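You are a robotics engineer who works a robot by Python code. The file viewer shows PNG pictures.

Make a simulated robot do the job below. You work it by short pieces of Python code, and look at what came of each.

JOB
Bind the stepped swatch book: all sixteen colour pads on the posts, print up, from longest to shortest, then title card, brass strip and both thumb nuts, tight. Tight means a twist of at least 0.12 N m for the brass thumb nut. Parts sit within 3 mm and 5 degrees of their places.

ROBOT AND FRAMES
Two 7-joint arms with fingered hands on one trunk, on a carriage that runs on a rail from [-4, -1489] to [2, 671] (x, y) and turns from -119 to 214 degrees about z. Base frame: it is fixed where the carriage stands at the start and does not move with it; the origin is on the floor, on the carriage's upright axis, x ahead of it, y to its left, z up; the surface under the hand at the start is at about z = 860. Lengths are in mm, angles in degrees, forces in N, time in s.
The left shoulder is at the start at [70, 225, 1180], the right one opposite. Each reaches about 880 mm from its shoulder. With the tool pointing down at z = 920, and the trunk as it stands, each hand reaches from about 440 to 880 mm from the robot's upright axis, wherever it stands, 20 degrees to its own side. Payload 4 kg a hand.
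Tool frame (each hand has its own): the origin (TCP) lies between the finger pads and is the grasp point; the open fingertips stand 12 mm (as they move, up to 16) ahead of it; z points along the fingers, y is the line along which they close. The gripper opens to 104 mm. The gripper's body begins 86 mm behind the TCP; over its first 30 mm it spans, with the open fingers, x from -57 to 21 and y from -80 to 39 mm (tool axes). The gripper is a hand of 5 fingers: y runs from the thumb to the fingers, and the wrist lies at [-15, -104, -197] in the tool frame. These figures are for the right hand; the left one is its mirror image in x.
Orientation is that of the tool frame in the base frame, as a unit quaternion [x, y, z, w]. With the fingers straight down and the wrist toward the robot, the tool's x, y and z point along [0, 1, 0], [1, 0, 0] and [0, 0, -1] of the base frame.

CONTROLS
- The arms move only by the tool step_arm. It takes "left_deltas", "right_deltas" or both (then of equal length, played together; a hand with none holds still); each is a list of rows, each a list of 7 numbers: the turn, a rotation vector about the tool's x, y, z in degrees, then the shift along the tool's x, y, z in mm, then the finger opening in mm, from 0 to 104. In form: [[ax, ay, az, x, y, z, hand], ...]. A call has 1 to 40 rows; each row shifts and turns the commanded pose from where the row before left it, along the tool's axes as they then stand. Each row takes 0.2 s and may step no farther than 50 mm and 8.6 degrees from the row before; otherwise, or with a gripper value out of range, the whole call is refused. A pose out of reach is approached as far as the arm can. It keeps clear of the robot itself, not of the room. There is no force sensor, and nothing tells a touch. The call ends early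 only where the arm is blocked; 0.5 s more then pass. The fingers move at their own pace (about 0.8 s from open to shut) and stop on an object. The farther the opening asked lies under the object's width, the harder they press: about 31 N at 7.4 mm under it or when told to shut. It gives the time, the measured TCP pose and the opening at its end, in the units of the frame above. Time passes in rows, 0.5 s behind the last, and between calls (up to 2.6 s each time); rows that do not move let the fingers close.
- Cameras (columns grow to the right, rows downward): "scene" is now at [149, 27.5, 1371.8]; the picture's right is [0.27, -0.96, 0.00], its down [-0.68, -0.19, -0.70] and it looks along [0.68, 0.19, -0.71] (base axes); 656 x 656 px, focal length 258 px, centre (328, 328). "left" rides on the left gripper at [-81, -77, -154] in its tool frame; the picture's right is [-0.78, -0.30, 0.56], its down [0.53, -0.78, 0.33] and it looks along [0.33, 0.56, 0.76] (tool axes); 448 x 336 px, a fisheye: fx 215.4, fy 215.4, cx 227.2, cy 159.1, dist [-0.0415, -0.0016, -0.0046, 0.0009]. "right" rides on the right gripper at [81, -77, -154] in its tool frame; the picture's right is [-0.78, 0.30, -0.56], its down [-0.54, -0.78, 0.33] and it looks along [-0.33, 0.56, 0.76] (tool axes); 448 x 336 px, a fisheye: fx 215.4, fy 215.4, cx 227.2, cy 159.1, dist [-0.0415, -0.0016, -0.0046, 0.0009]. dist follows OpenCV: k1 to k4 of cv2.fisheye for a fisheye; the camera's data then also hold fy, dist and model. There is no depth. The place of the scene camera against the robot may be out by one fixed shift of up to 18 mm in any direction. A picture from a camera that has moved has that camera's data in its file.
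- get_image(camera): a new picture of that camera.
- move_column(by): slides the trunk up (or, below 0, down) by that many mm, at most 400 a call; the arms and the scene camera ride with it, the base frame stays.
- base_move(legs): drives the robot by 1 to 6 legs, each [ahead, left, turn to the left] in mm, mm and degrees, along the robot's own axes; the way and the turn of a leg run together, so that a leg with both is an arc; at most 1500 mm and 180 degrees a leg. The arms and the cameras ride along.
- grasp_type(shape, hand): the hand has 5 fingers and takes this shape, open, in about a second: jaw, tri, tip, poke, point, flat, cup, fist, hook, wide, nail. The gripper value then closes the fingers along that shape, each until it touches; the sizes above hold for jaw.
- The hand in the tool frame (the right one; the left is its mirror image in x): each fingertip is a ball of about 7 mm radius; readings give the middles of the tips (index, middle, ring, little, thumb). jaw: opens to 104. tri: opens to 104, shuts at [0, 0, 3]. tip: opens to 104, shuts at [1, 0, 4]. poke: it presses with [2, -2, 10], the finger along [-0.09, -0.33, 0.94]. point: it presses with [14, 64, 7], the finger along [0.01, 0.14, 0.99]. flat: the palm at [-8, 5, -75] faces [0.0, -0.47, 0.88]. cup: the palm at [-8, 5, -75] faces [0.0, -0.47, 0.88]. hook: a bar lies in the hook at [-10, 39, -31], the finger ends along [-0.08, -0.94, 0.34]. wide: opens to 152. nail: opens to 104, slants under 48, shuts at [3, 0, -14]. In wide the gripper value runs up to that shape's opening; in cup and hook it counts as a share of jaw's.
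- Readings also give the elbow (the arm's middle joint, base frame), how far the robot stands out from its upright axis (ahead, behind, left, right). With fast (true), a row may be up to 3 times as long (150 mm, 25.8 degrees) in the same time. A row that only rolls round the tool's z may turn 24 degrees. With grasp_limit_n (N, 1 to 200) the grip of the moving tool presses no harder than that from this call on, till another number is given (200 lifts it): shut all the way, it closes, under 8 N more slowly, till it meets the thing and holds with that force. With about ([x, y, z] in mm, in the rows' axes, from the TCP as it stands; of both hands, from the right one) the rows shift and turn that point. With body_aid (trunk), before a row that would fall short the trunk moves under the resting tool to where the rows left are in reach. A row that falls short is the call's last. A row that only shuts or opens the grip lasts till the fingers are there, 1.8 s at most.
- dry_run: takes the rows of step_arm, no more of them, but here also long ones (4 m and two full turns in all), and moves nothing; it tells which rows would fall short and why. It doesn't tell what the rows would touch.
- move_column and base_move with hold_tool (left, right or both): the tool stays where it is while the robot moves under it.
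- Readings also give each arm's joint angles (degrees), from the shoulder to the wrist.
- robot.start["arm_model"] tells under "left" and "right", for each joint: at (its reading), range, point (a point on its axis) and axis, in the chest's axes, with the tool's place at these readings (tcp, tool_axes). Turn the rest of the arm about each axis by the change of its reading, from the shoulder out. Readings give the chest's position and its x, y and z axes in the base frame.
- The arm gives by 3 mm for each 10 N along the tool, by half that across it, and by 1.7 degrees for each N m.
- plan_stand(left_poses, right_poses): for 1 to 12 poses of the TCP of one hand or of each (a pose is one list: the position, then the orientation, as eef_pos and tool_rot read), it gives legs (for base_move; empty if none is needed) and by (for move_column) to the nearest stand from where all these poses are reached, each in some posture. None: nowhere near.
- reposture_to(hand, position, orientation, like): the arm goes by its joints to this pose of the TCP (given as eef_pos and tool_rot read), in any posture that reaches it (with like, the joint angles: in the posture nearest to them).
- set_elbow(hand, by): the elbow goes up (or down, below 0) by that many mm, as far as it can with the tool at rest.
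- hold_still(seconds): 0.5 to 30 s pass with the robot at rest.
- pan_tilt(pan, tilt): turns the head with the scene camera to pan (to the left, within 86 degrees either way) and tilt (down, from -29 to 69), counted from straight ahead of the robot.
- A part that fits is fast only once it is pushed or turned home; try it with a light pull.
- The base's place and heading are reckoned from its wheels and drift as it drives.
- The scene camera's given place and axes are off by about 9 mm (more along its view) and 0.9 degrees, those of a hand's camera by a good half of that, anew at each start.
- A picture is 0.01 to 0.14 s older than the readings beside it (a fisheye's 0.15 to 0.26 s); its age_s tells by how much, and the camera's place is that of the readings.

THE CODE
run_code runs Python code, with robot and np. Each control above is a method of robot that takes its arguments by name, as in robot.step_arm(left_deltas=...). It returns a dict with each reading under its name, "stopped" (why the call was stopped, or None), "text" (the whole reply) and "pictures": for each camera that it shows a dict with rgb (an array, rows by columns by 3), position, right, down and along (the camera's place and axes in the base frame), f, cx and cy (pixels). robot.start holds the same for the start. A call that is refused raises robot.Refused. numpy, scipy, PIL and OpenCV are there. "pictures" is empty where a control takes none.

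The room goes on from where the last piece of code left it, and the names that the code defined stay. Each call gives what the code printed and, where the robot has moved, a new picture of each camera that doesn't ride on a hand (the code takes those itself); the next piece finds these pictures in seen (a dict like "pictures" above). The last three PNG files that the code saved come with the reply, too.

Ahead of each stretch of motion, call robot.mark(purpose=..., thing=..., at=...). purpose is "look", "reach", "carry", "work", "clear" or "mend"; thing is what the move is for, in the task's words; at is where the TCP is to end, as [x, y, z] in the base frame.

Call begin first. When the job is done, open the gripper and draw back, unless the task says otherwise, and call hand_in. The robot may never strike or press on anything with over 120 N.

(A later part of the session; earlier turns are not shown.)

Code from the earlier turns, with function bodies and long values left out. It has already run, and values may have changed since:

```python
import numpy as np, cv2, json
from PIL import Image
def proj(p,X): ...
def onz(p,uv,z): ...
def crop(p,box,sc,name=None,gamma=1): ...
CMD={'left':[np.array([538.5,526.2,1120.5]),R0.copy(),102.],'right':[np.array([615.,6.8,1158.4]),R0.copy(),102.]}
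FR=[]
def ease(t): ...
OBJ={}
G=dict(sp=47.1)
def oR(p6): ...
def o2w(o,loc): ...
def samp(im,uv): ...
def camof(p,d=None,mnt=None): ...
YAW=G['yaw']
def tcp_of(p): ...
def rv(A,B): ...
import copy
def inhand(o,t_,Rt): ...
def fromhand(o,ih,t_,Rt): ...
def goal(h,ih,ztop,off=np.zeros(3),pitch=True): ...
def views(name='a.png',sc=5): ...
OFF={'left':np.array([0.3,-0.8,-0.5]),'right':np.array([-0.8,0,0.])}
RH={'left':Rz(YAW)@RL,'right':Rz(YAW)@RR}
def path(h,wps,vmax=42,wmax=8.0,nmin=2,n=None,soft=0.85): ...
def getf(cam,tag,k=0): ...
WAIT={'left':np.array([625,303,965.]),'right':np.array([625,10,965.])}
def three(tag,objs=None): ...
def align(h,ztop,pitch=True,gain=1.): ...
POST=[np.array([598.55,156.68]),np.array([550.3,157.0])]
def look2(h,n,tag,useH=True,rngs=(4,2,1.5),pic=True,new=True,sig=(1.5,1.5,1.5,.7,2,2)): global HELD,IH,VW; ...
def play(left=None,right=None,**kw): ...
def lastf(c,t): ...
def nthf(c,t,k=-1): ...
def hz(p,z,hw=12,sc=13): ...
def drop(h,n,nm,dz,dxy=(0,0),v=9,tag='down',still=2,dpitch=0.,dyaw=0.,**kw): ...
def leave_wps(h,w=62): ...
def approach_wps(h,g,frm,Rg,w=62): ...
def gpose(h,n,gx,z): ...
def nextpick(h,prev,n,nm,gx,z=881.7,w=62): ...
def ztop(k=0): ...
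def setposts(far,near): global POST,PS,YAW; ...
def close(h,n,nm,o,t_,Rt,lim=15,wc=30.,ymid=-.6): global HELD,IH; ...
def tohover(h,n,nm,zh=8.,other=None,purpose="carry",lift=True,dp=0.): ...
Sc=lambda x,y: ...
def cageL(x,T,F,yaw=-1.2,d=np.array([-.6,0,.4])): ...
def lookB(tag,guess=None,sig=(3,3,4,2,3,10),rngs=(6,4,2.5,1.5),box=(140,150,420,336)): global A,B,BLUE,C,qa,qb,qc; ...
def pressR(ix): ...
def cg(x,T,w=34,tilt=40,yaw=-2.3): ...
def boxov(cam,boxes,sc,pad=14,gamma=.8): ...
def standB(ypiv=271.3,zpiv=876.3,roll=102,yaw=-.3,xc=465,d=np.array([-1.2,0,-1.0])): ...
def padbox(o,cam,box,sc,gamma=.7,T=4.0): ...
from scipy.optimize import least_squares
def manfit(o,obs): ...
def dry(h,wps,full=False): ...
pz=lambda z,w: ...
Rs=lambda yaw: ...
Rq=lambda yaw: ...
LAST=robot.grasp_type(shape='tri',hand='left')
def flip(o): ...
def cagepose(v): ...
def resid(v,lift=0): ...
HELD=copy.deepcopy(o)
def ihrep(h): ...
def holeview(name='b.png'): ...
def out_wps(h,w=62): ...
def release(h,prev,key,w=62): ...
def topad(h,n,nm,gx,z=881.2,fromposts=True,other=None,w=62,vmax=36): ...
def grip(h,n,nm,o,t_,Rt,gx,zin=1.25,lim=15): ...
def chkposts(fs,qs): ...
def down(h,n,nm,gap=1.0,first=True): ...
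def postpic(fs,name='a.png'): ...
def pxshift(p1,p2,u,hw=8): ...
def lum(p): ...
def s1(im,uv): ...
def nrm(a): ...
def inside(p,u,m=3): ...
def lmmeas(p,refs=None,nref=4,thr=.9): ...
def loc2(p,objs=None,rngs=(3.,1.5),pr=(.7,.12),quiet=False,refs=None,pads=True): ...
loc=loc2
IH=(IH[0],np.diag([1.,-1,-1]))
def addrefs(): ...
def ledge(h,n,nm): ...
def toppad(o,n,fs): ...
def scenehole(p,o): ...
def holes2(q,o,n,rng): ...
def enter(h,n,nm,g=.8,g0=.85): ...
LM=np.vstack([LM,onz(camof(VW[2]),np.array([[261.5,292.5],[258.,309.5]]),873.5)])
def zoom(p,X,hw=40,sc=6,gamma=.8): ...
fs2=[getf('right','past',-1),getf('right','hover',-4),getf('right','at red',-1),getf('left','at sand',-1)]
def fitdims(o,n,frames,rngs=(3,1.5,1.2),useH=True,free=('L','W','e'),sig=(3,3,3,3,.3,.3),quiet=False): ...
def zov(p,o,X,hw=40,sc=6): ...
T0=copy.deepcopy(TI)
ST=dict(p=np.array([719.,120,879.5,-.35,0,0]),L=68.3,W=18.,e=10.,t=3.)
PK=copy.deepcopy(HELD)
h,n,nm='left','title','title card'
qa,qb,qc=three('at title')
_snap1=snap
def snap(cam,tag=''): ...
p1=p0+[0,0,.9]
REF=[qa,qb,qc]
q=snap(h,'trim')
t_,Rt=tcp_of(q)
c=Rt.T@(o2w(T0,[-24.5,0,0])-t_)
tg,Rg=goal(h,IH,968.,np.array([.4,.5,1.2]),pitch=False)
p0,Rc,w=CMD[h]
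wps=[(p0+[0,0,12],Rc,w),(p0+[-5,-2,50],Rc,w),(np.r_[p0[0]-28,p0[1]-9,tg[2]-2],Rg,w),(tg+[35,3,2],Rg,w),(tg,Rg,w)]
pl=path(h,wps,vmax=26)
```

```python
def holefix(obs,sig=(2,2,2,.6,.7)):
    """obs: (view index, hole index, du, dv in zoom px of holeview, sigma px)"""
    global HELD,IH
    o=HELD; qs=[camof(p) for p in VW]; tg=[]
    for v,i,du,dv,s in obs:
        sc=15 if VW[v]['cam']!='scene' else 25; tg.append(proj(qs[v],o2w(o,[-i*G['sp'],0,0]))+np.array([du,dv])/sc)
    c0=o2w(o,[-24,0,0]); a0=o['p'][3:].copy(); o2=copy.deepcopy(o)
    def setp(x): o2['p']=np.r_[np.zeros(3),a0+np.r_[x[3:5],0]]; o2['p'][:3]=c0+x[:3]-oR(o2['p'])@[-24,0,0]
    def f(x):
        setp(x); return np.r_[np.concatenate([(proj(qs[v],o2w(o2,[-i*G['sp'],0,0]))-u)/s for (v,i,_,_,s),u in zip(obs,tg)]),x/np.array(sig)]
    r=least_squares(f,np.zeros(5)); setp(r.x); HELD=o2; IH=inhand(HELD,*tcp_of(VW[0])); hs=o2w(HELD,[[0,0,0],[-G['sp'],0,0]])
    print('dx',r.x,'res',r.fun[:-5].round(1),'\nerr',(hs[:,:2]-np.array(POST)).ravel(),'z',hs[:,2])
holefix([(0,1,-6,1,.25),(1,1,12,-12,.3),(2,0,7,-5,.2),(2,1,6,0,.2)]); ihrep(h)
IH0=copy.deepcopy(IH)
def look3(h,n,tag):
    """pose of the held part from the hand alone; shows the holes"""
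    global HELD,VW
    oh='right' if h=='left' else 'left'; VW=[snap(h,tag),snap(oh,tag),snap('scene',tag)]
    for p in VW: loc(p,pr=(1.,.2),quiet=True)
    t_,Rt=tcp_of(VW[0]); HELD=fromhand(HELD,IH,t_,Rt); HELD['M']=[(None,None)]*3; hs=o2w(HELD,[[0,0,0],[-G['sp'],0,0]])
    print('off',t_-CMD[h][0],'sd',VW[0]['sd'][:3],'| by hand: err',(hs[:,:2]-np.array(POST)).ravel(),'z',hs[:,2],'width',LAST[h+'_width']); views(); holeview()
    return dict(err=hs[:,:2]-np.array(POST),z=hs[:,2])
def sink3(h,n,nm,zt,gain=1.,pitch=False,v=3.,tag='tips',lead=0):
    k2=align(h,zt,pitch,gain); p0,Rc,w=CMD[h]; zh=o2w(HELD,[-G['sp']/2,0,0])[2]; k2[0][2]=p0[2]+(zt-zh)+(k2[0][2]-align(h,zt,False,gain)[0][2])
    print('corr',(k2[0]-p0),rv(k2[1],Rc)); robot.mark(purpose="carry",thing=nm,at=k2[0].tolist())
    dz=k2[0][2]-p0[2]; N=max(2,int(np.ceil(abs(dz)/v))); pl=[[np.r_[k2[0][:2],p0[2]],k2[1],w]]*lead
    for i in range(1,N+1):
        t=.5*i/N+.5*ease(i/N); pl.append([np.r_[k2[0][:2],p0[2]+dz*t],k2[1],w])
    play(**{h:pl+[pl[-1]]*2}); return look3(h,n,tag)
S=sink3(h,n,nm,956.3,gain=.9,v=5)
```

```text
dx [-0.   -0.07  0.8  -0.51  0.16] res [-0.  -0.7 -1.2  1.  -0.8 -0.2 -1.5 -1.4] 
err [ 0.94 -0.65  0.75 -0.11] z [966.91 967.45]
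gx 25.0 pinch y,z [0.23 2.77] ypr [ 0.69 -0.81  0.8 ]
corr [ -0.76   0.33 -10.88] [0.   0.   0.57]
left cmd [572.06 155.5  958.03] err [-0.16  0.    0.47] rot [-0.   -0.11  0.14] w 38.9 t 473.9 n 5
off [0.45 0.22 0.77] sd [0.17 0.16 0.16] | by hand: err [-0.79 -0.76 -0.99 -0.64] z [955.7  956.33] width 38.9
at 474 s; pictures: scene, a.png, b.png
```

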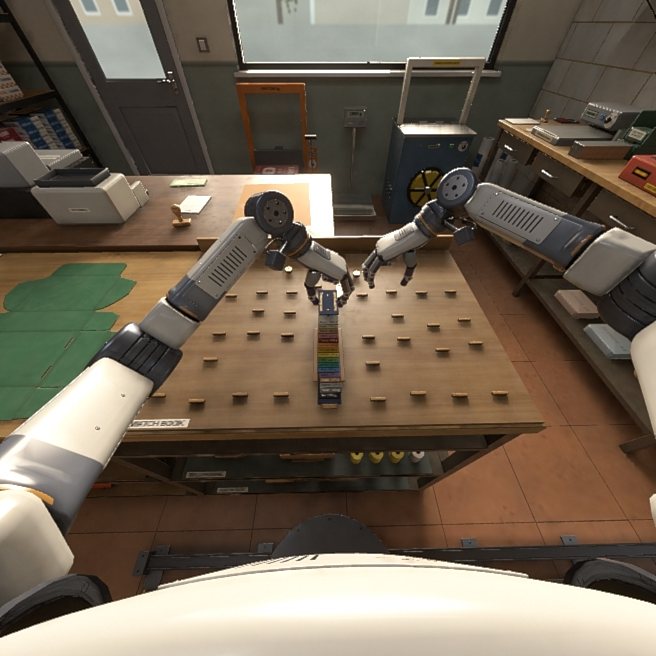

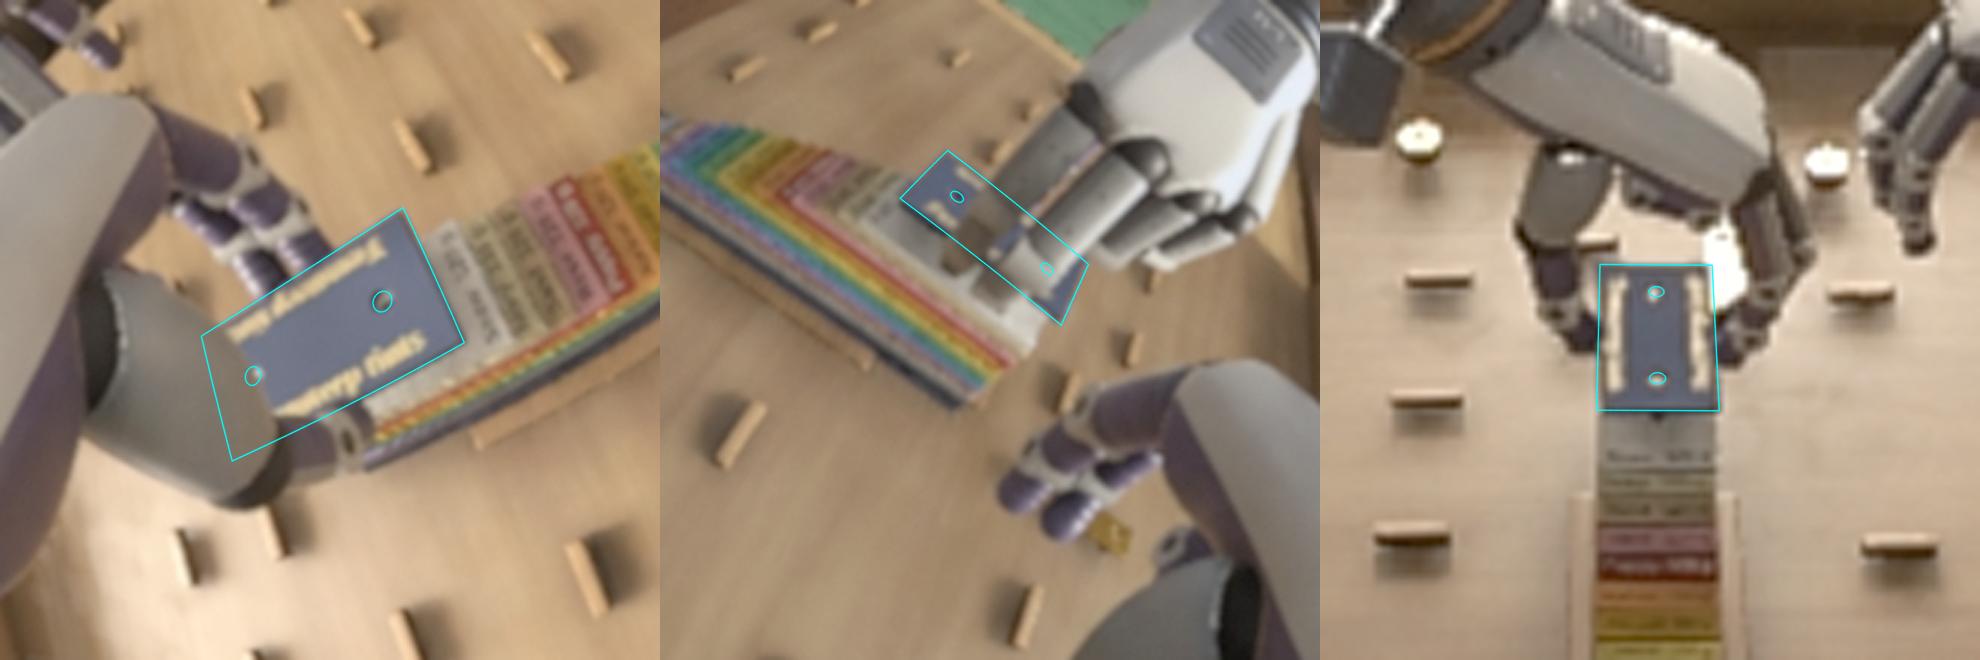

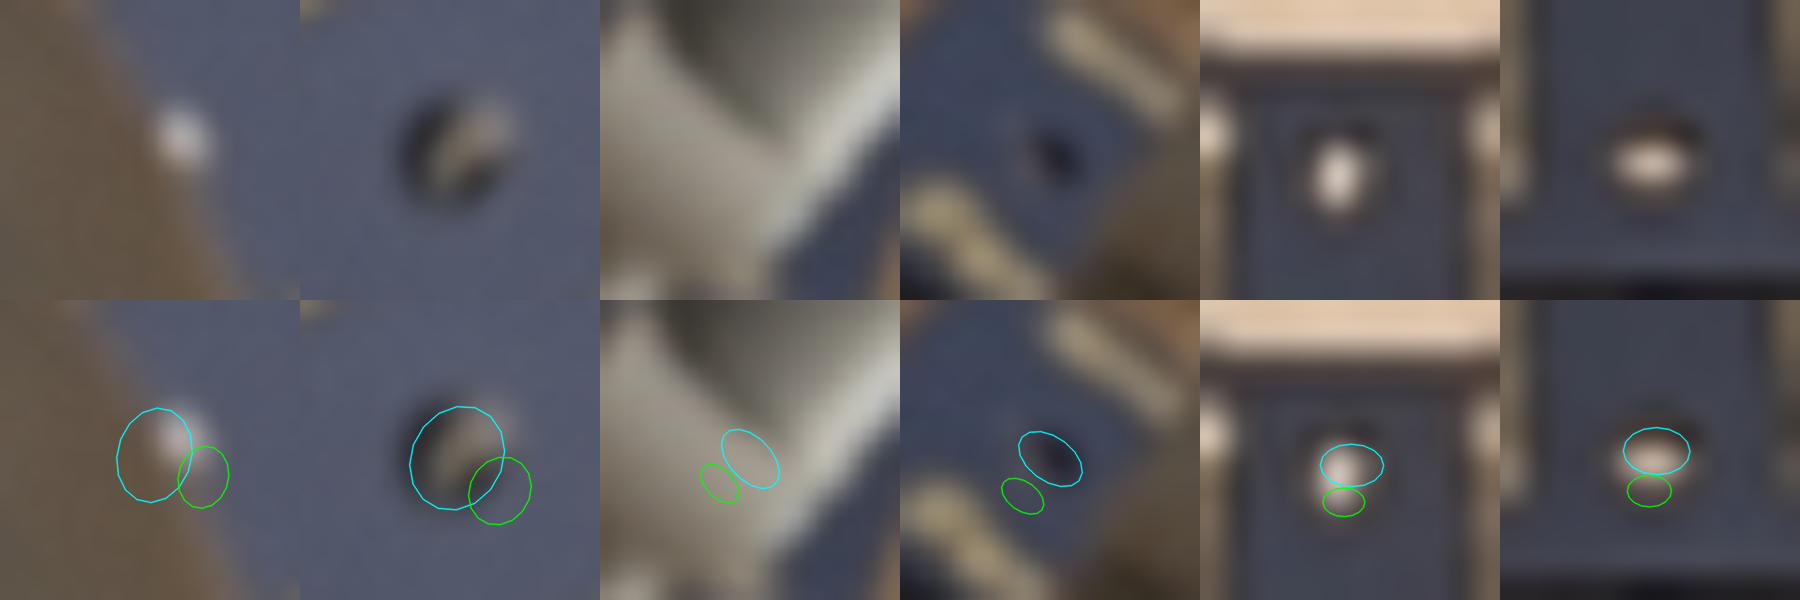

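```python
S=sink3(h,n,nm,950.6,gain=.7,v=2.2,lead=1)
```

```text
corr [ 0.62  0.49 -5.41] [0.  0.  0.1]
left cmd [572.68 155.99 952.62] err [-0.58  0.31 -0.42] rot [-0.   -0.11  0.05] w 39.1 t 475.2 n 6
off [0.34 0.82 0.39] sd [0.15 0.14 0.15] | by hand: err [-0.27  0.33 -0.48  0.44] z [949.91 950.55] width 39.1
at 475 s; pictures: scene, a.png, b.png
```

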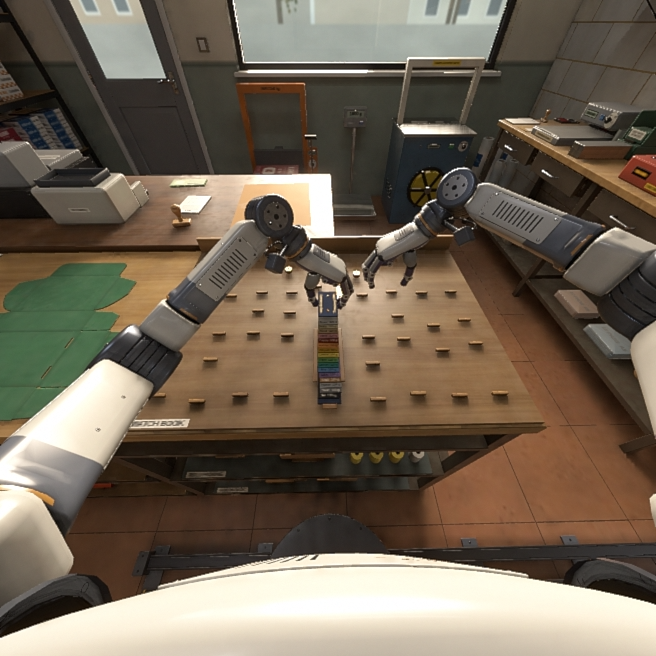

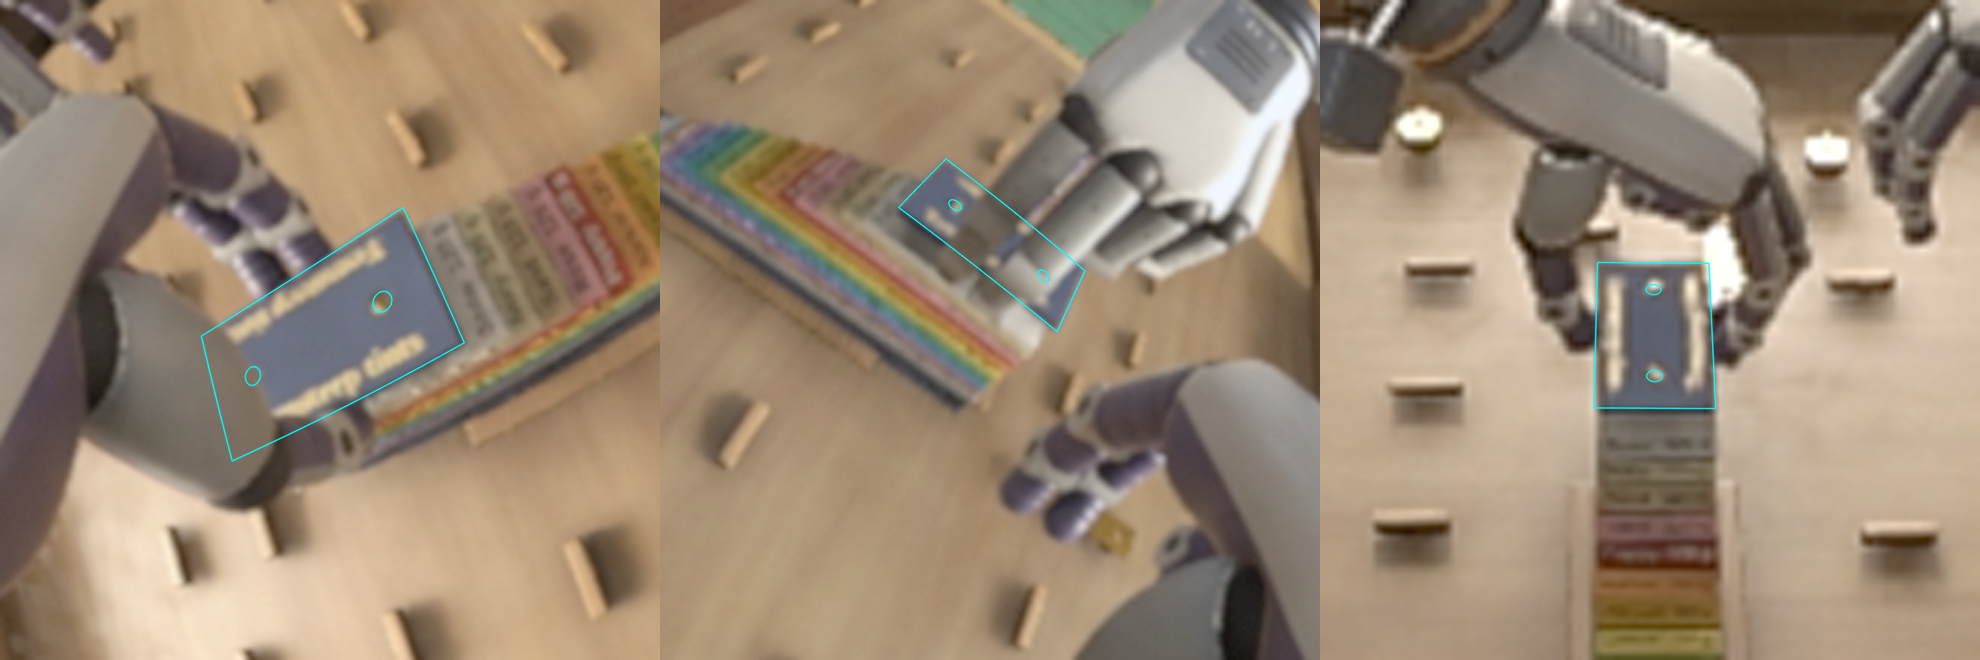

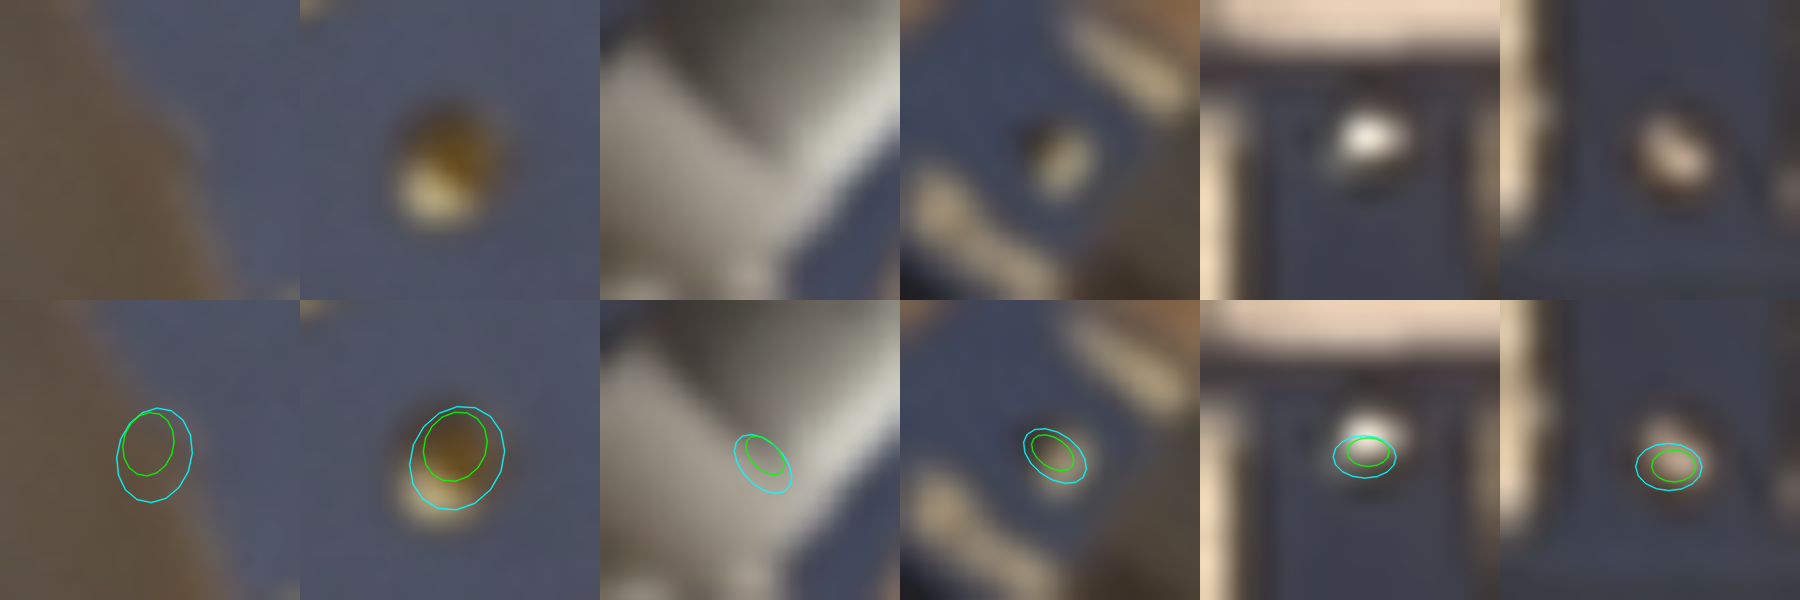

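```python
S=sink3(h,n,nm,939.3,gain=.4,v=4,pitch=True,tag='down')
```

```text
corr [  0.13  -0.15 -10.93] [-0.01 -0.3   0.05]
left cmd [572.81 155.83 941.69] err [ 0.39 -0.13  0.71] rot [ 0.01  0.19 -0.01] w 39.1 t 476.4 n 5
off [1.07 0.44 0.62] sd [0.13 0.13 0.15] | by hand: err [ 0.58 -0.21  0.38 -0.09] z [939.17 939.87] width 39.1
at 476 s; pictures: scene, a.png, b.png
```

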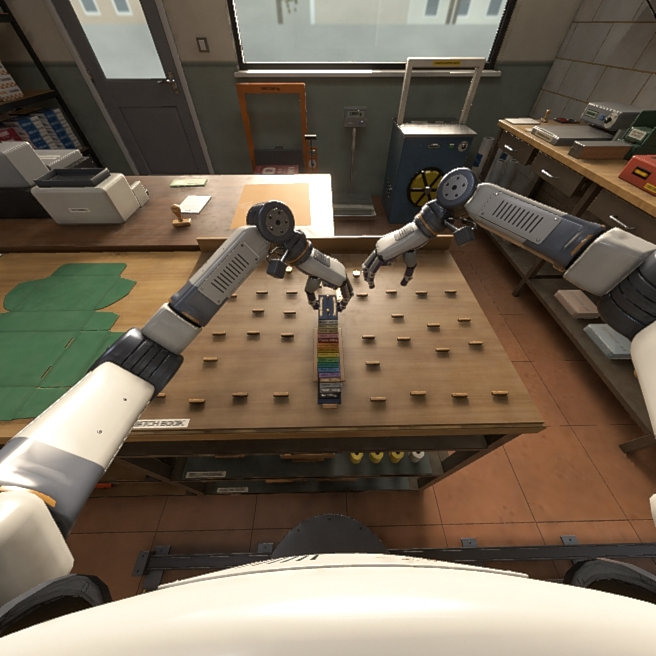

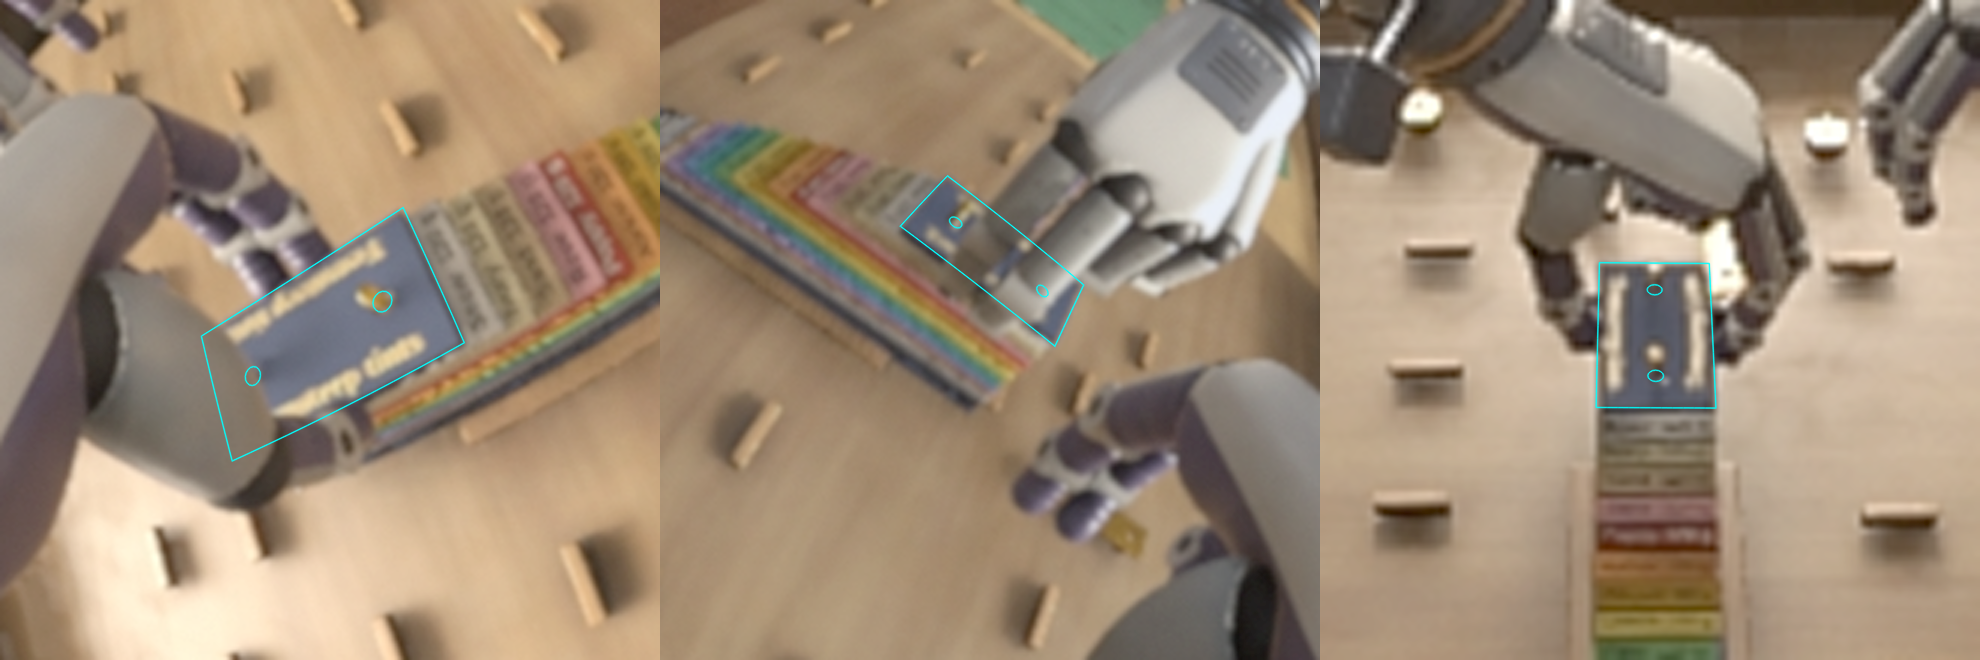

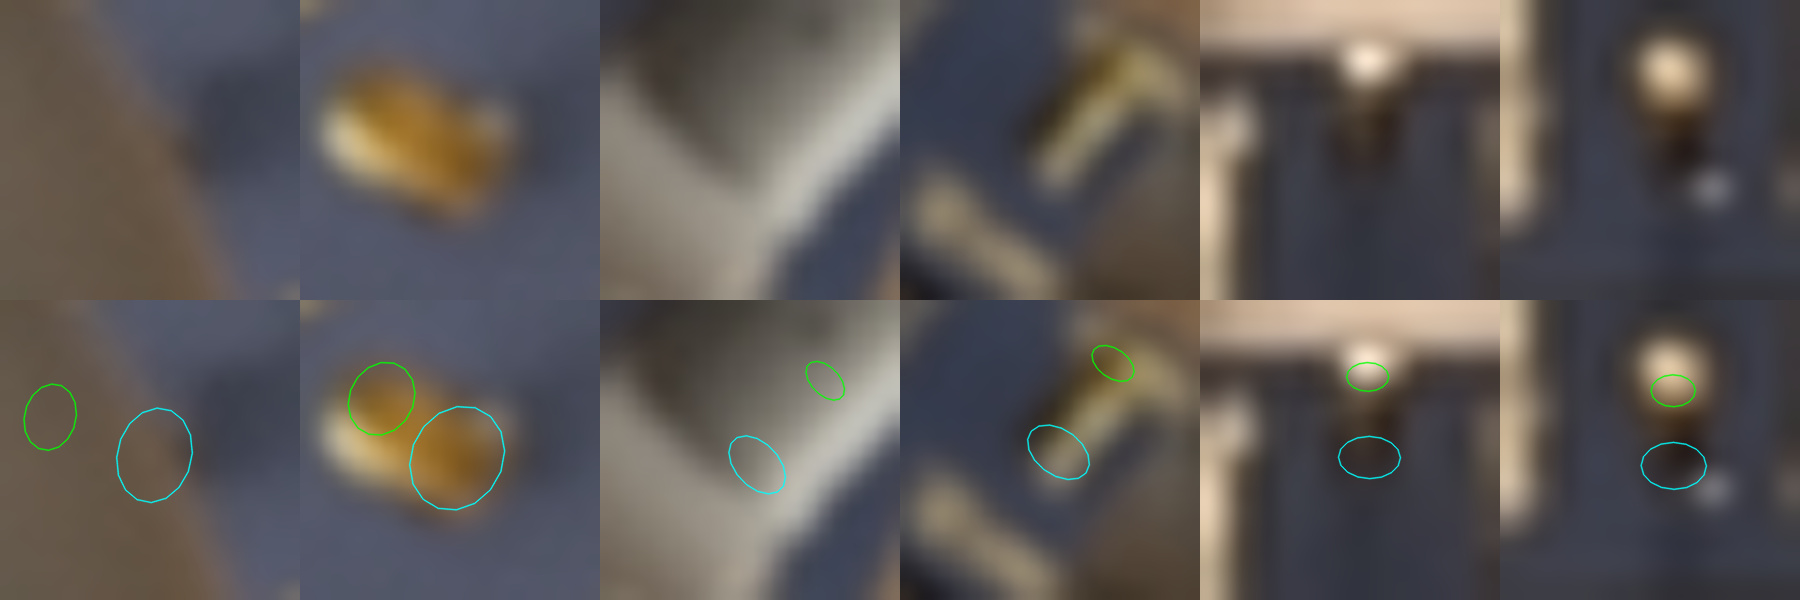

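```python
def ideal(k):
    o=dict(p=np.r_[POST[0],872.2+3.95*(k+1),YAW,0,0],L=241.1-10*k,W=45.07,e=16.07,t=2.2); return o
sc_=[p for p in FR if p['cam']=='scene'][-8:]
# rectified top views, each pad's tail strip on its own plane
def tailimg(frames,ys=np.arange(-36,36.01,.2)):
    rowsI=[]
    for k in range(15,-2,-1):
        o=ideal(k); 
        if k==-1: o['L']=255
        xs=o['e']-o['L']+np.arange(5.5,0,-.25) ; X,Y=np.meshgrid(xs,-ys,indexing='ij'); P=o2w(o,np.c_[X.ravel(),Y.ravel(),0*X.ravel()])
        im=np.mean([samp(p['imf'],proj(camof(p),P)) for p in frames],0).reshape(len(xs),len(ys),3); im=np.repeat(np.repeat(im,2,0),2,1)
        for y in(-22.5,22.5): im[-8:,int((y+36)/.1)]=[255,0,0]
        rowsI+= [im,np.full((2,im.shape[1],3),255.)]
    return (255*(np.clip(np.vstack(rowsI),0,255)/255)**.7).astype(np.uint8)
Image.fromarray(np.hstack([tailimg(sc_),tailimg([VW[0]])])).save('a.png')
p=getf('right','at pink',-1); Image.fromarray(zov(p,[ideal(k) for k in range(0,7)],(400,158,884),60,10)).save('b.png')
```

```text
at 476 s; pictures: a.png, b.png
```

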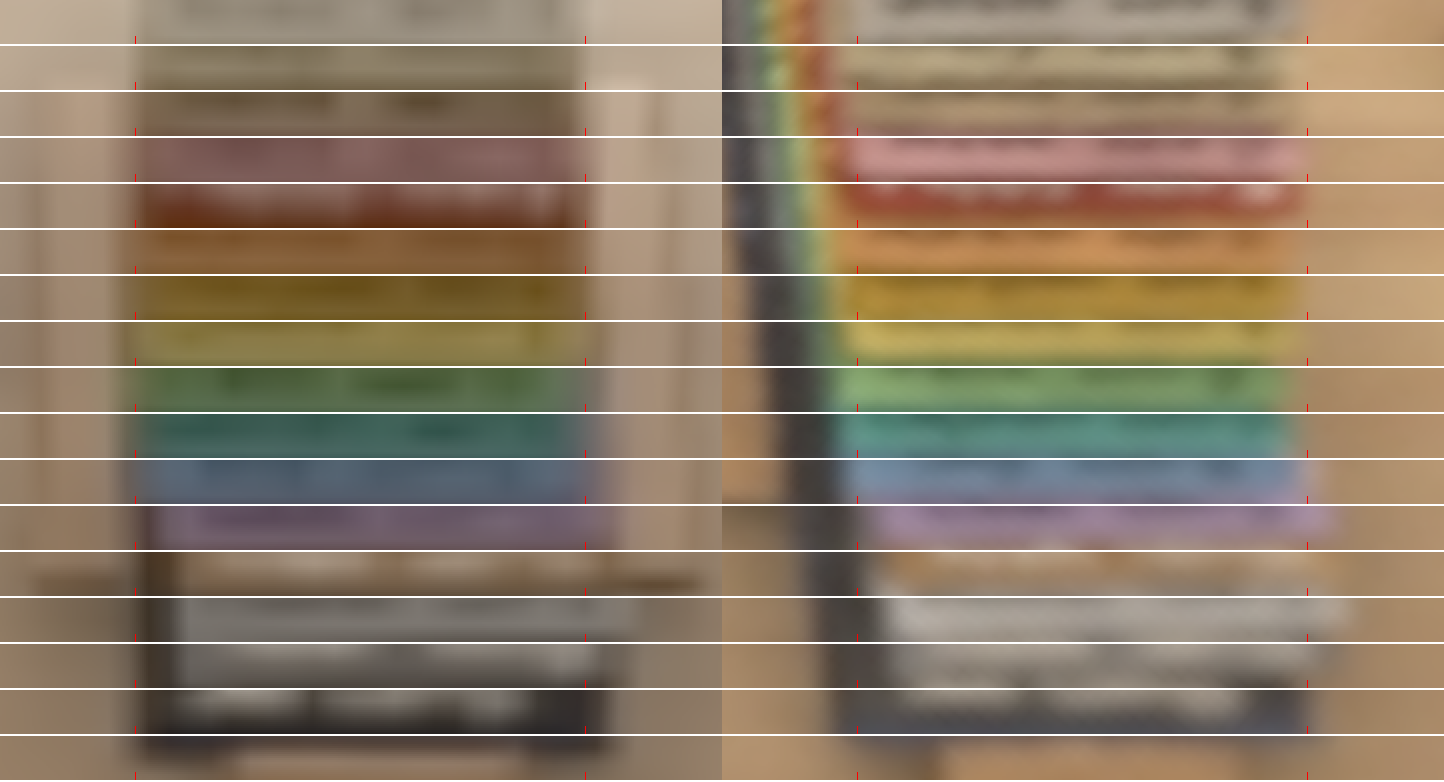

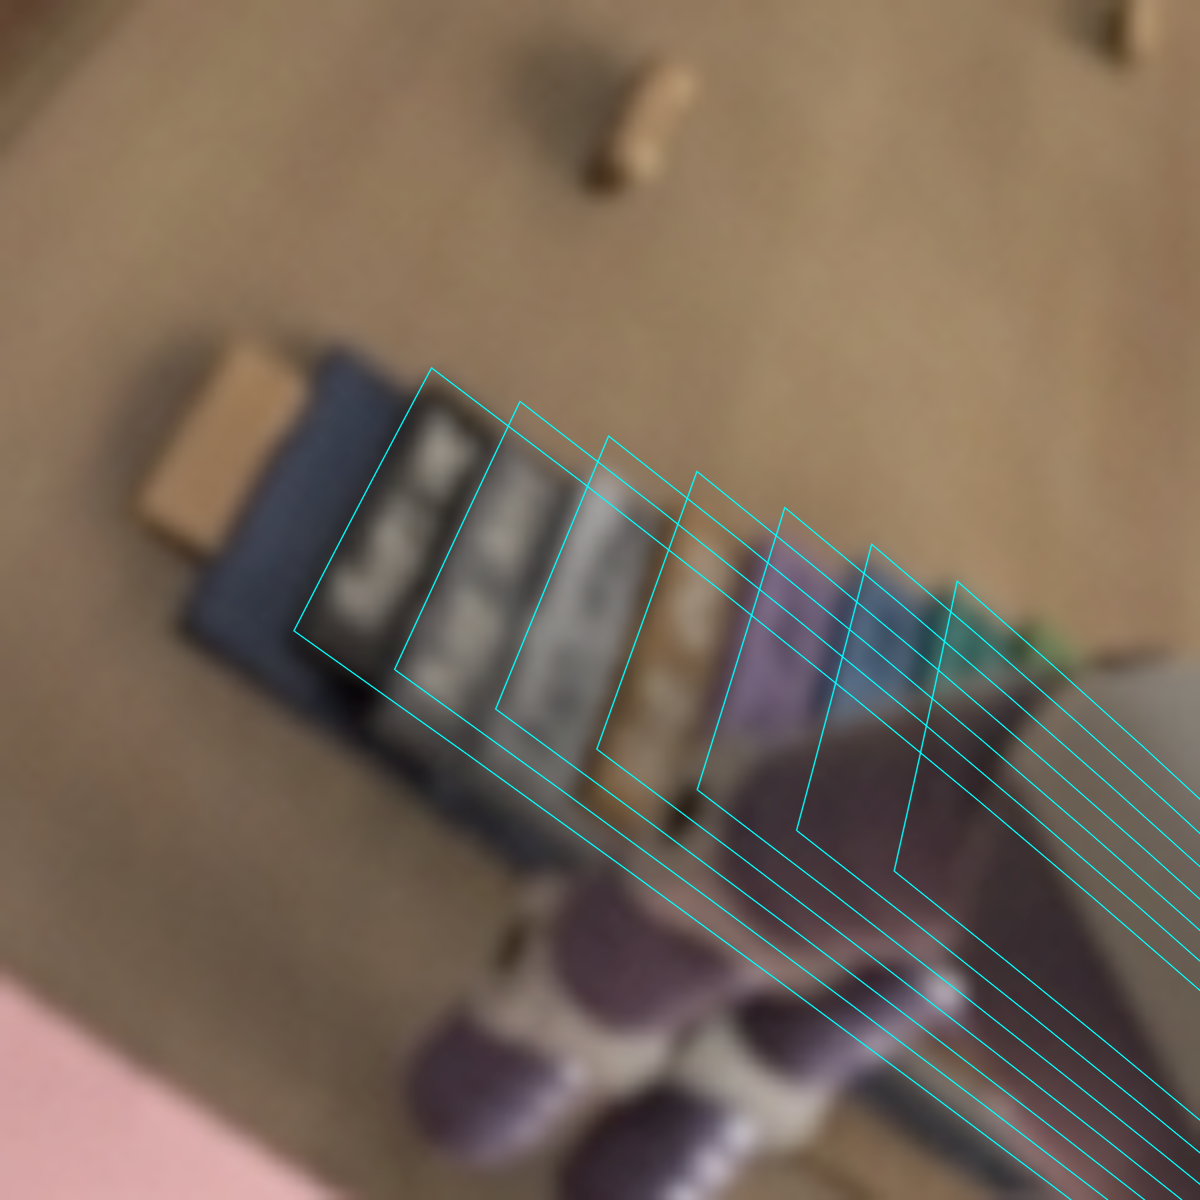

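```python
PK=copy.deepcopy(HELD); release('left',nm,'title',w=58)
LM=np.vstack([LM,onz(camof(VW[2]),np.array([[201.,292.5],[195.,305.]]),873.5)])[:len(LM)]; addrefs()
h,n,nm='right','strip','brass strip'; ST['p'][2]=879.; OFF['right']=np.array([-1.8,.3,1.1])
OBJ['strip']=ST; g,Rg=gpose(h,n,24.15,881.25); OBJ.pop('strip'); g[1]-=.7; print(g)
p0,Rc,_=CMD['left']; ot=path('left',[(p0+[0,0,18],Rc,58.),(np.r_[p0[:2]+[0,5],974],RH['left'],58.),(np.r_[p0[:2]+[8,50],978],RH['left'],62.),(np.array(WAIT['left'],float),RH['left'],62.)],vmax=36)
pl=path(h,approach_wps(h,g,CMD[h][0],Rg,30.),vmax=30); pl=[CMD[h]]*4+pl; print(len(ot),len(pl))
robot.mark(purpose="reach",thing=nm,at=g.tolist()); play(right=pl+[pl[-1]]*2,left=ot)
qa,qb,qc=three('at strip'); t_,Rt=tcp_of(qa); print('off',t_-CMD[h][0],'in hand',Rt.T@(o2w(ST,[-24.15,0,0])-t_),LAST['right_fingertips'])
Image.fromarray(np.hstack([zov(qa,[ST],(695,120,880),75,6),zov(qb,[ST],(695,120,880),45,10)])).save('a.png')
Image.fromarray(np.hstack([crop(qa,(0,0,448,336),2),crop(qb,(0,0,448,336),2)])).save('b.png')
```

```text
left cmd [572.81 155.83 941.69] err [ 0.39 -0.13  0.81] rot [ 0.01  0.19 -0.01] w 58.4 t 477.7 n 1
[696.66 120.85 880.15]
8 13
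left cmd [625. 303. 965.] err [-0.2  0.8 -1. ] rot [0.   0.   0.01] w 61.8 t 480.9 n 15
right cmd [696.66 120.85 880.15] err [0.14 1.45 2.45] rot [ 0.23 -0.12  0.12] w 29.5 t 480.9 n 15
right at strip d [ 0.16  0.7  -0.4  -0.   -0.14 -0.11] sd [0.24 0.31 0.5  0.12 0.15 0.06] n 18 lm 6 rms 0.95
left at strip d [ 1.02  0.49  1.49 -0.02 -0.07 -0.02] sd [0.16 0.18 0.21 0.08 0.07 0.03] n 18 lm 6 rms 0.73
scene at strip d [-0.18  0.1   0.05  0.    0.   -0.04] sd [0.32 0.5  0.31 0.04 0.04 0.02] n 60 lm 27 rms 0.57
off [-1.41  0.29  1.22] in hand [ 0.4  -1.    2.37] [[7.8, 21.9, 4.0], [-8.7, 22.2, 3.9], [-24.9, -6.9, -55.2], [-36.4, -7.2, -60.8], [-0.7, -23.9, 3.1]]
at 481 s; pictures: scene, a.png, b.png
```

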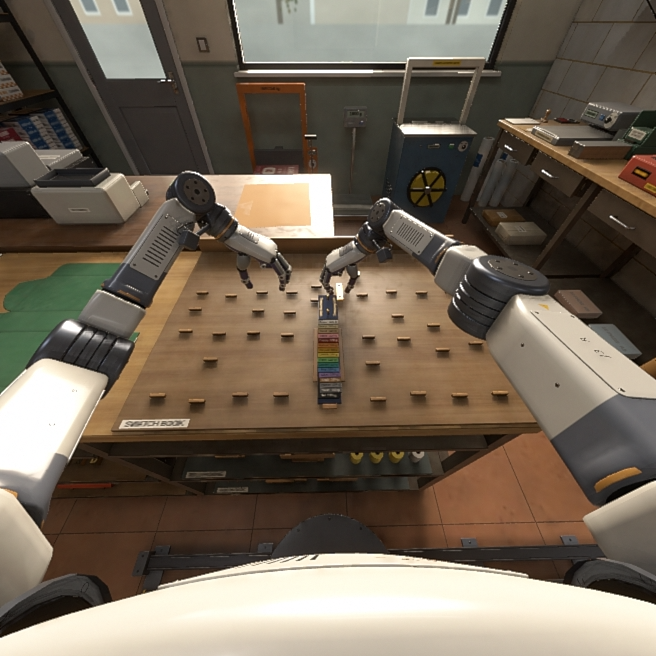

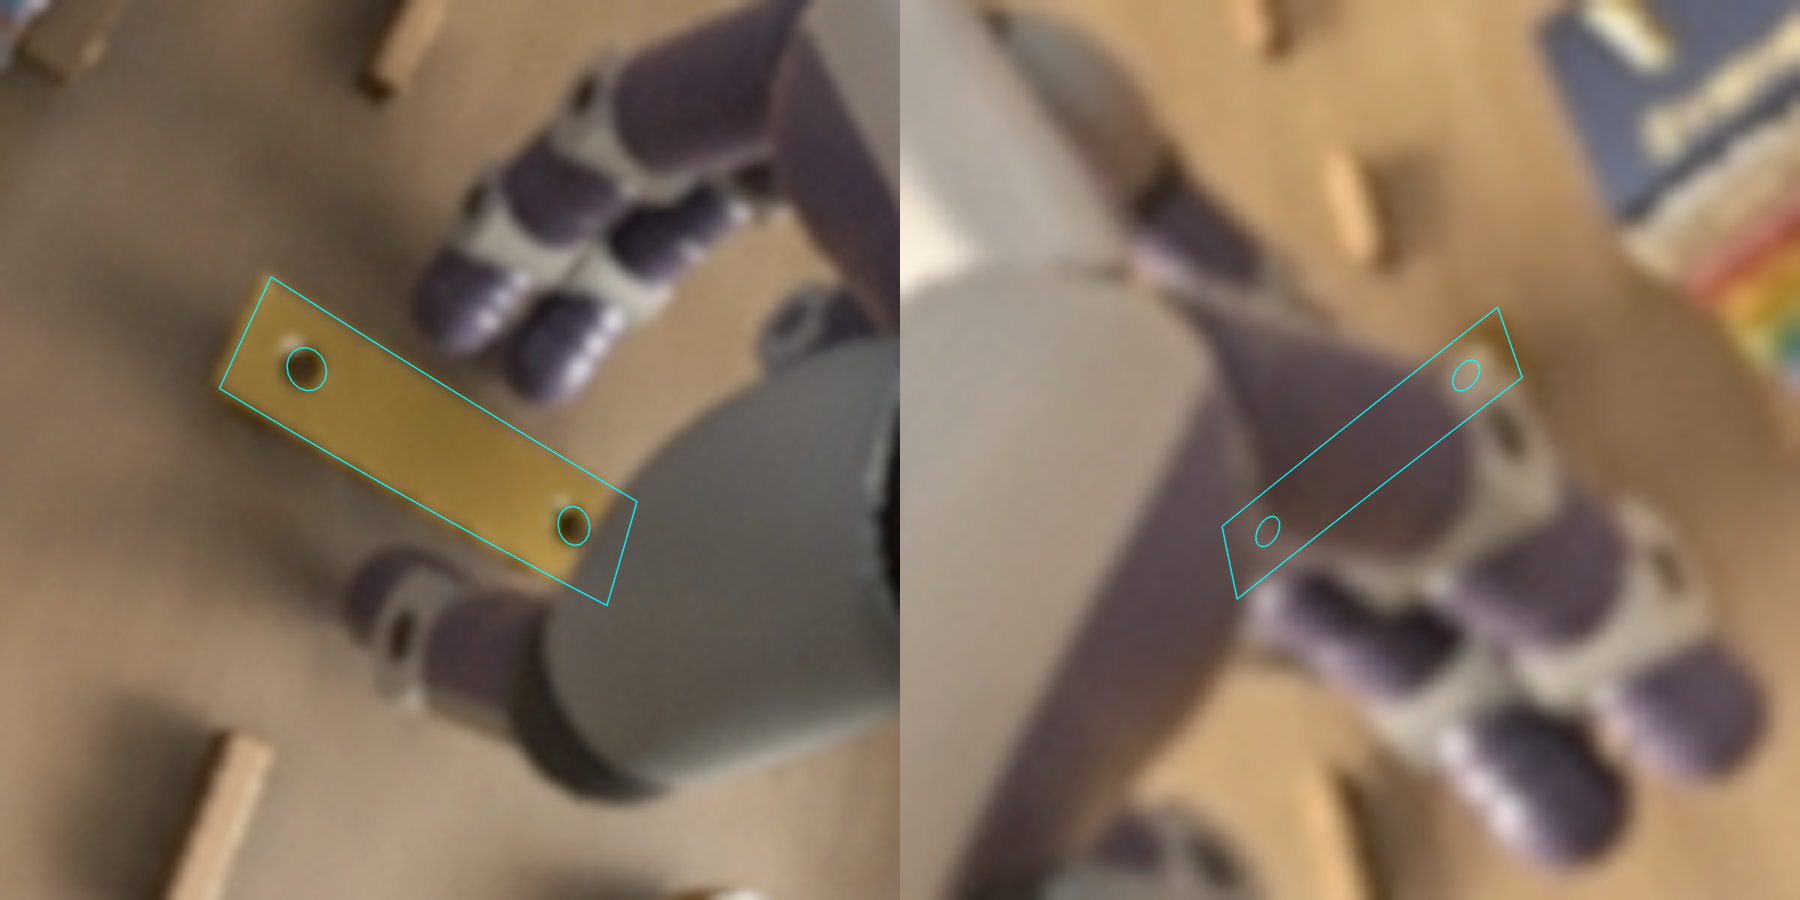

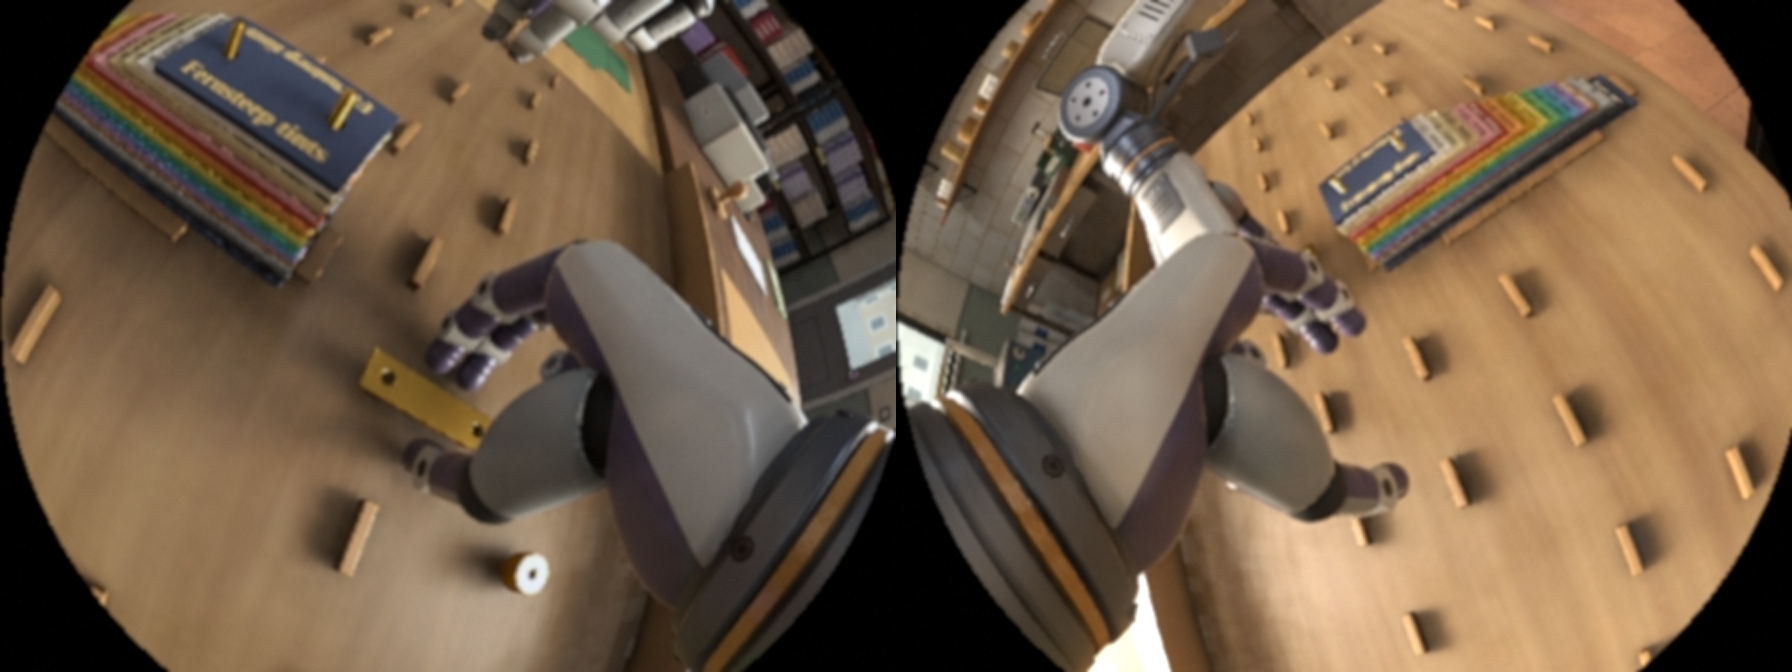

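```python
sf=[qa,getf('left','at title',-1),getf('left','trim',-1),fs2[0],fs2[1],fs2[2],fs2[3],getf('left','at cream',-1)]
for p in sf: p['block']={}
ST2=fitdims(ST,'strip',sf,rngs=(2,1.5,1.2),useH=False)
ims=[zov(p,ST2,(695,120,879),hw,600//(2*hw)) for p,hw in zip([sf[0],sf[1],sf[5]],(50,50,30))]
ims2=[zov(sf[0],ST2,o2w(ST2,[-48.3,0,0]),15,20),zov(sf[1],ST2,o2w(ST2,[-48.3,0,0]),15,20),zov(sf[0],ST2,o2w(ST2,[-24,-9,0]),15,20)]
Image.fromarray(np.vstack([np.hstack(ims),np.hstack(ims2)])).save('a.png')
```

```text
strip [718.86 119.95 879.11  -0.54   0.03   0.01] {'L': np.float64(68.44), 'W': np.float64(17.13), 'e': np.float64(9.86)} sd [2.45 0.19 0.3  0.29 0.29 0.29 2.45 0.2  2.45]
    right at strip s0:14/0.01 s1:14/-0.03 s3:7/-0.22 H None []
    left at title s0:4/0.09 s1:5/0.17 s3:6/0.14 H None []
    left trim s0:4/0.07 s1:6/-0.05 s3:6/0.14 H None []
    right down s0:17/-0.17 s1:16/0.04 s3:5/1.10 H None []
    right hover s0:11/0.18 s1:10/-0.27 H None []
    right at red  H None []
    left at sand s3:5/-0.40 H None []
    left at cream s3:7/-0.20 H None []
at 481 s; pictures: a.png
```

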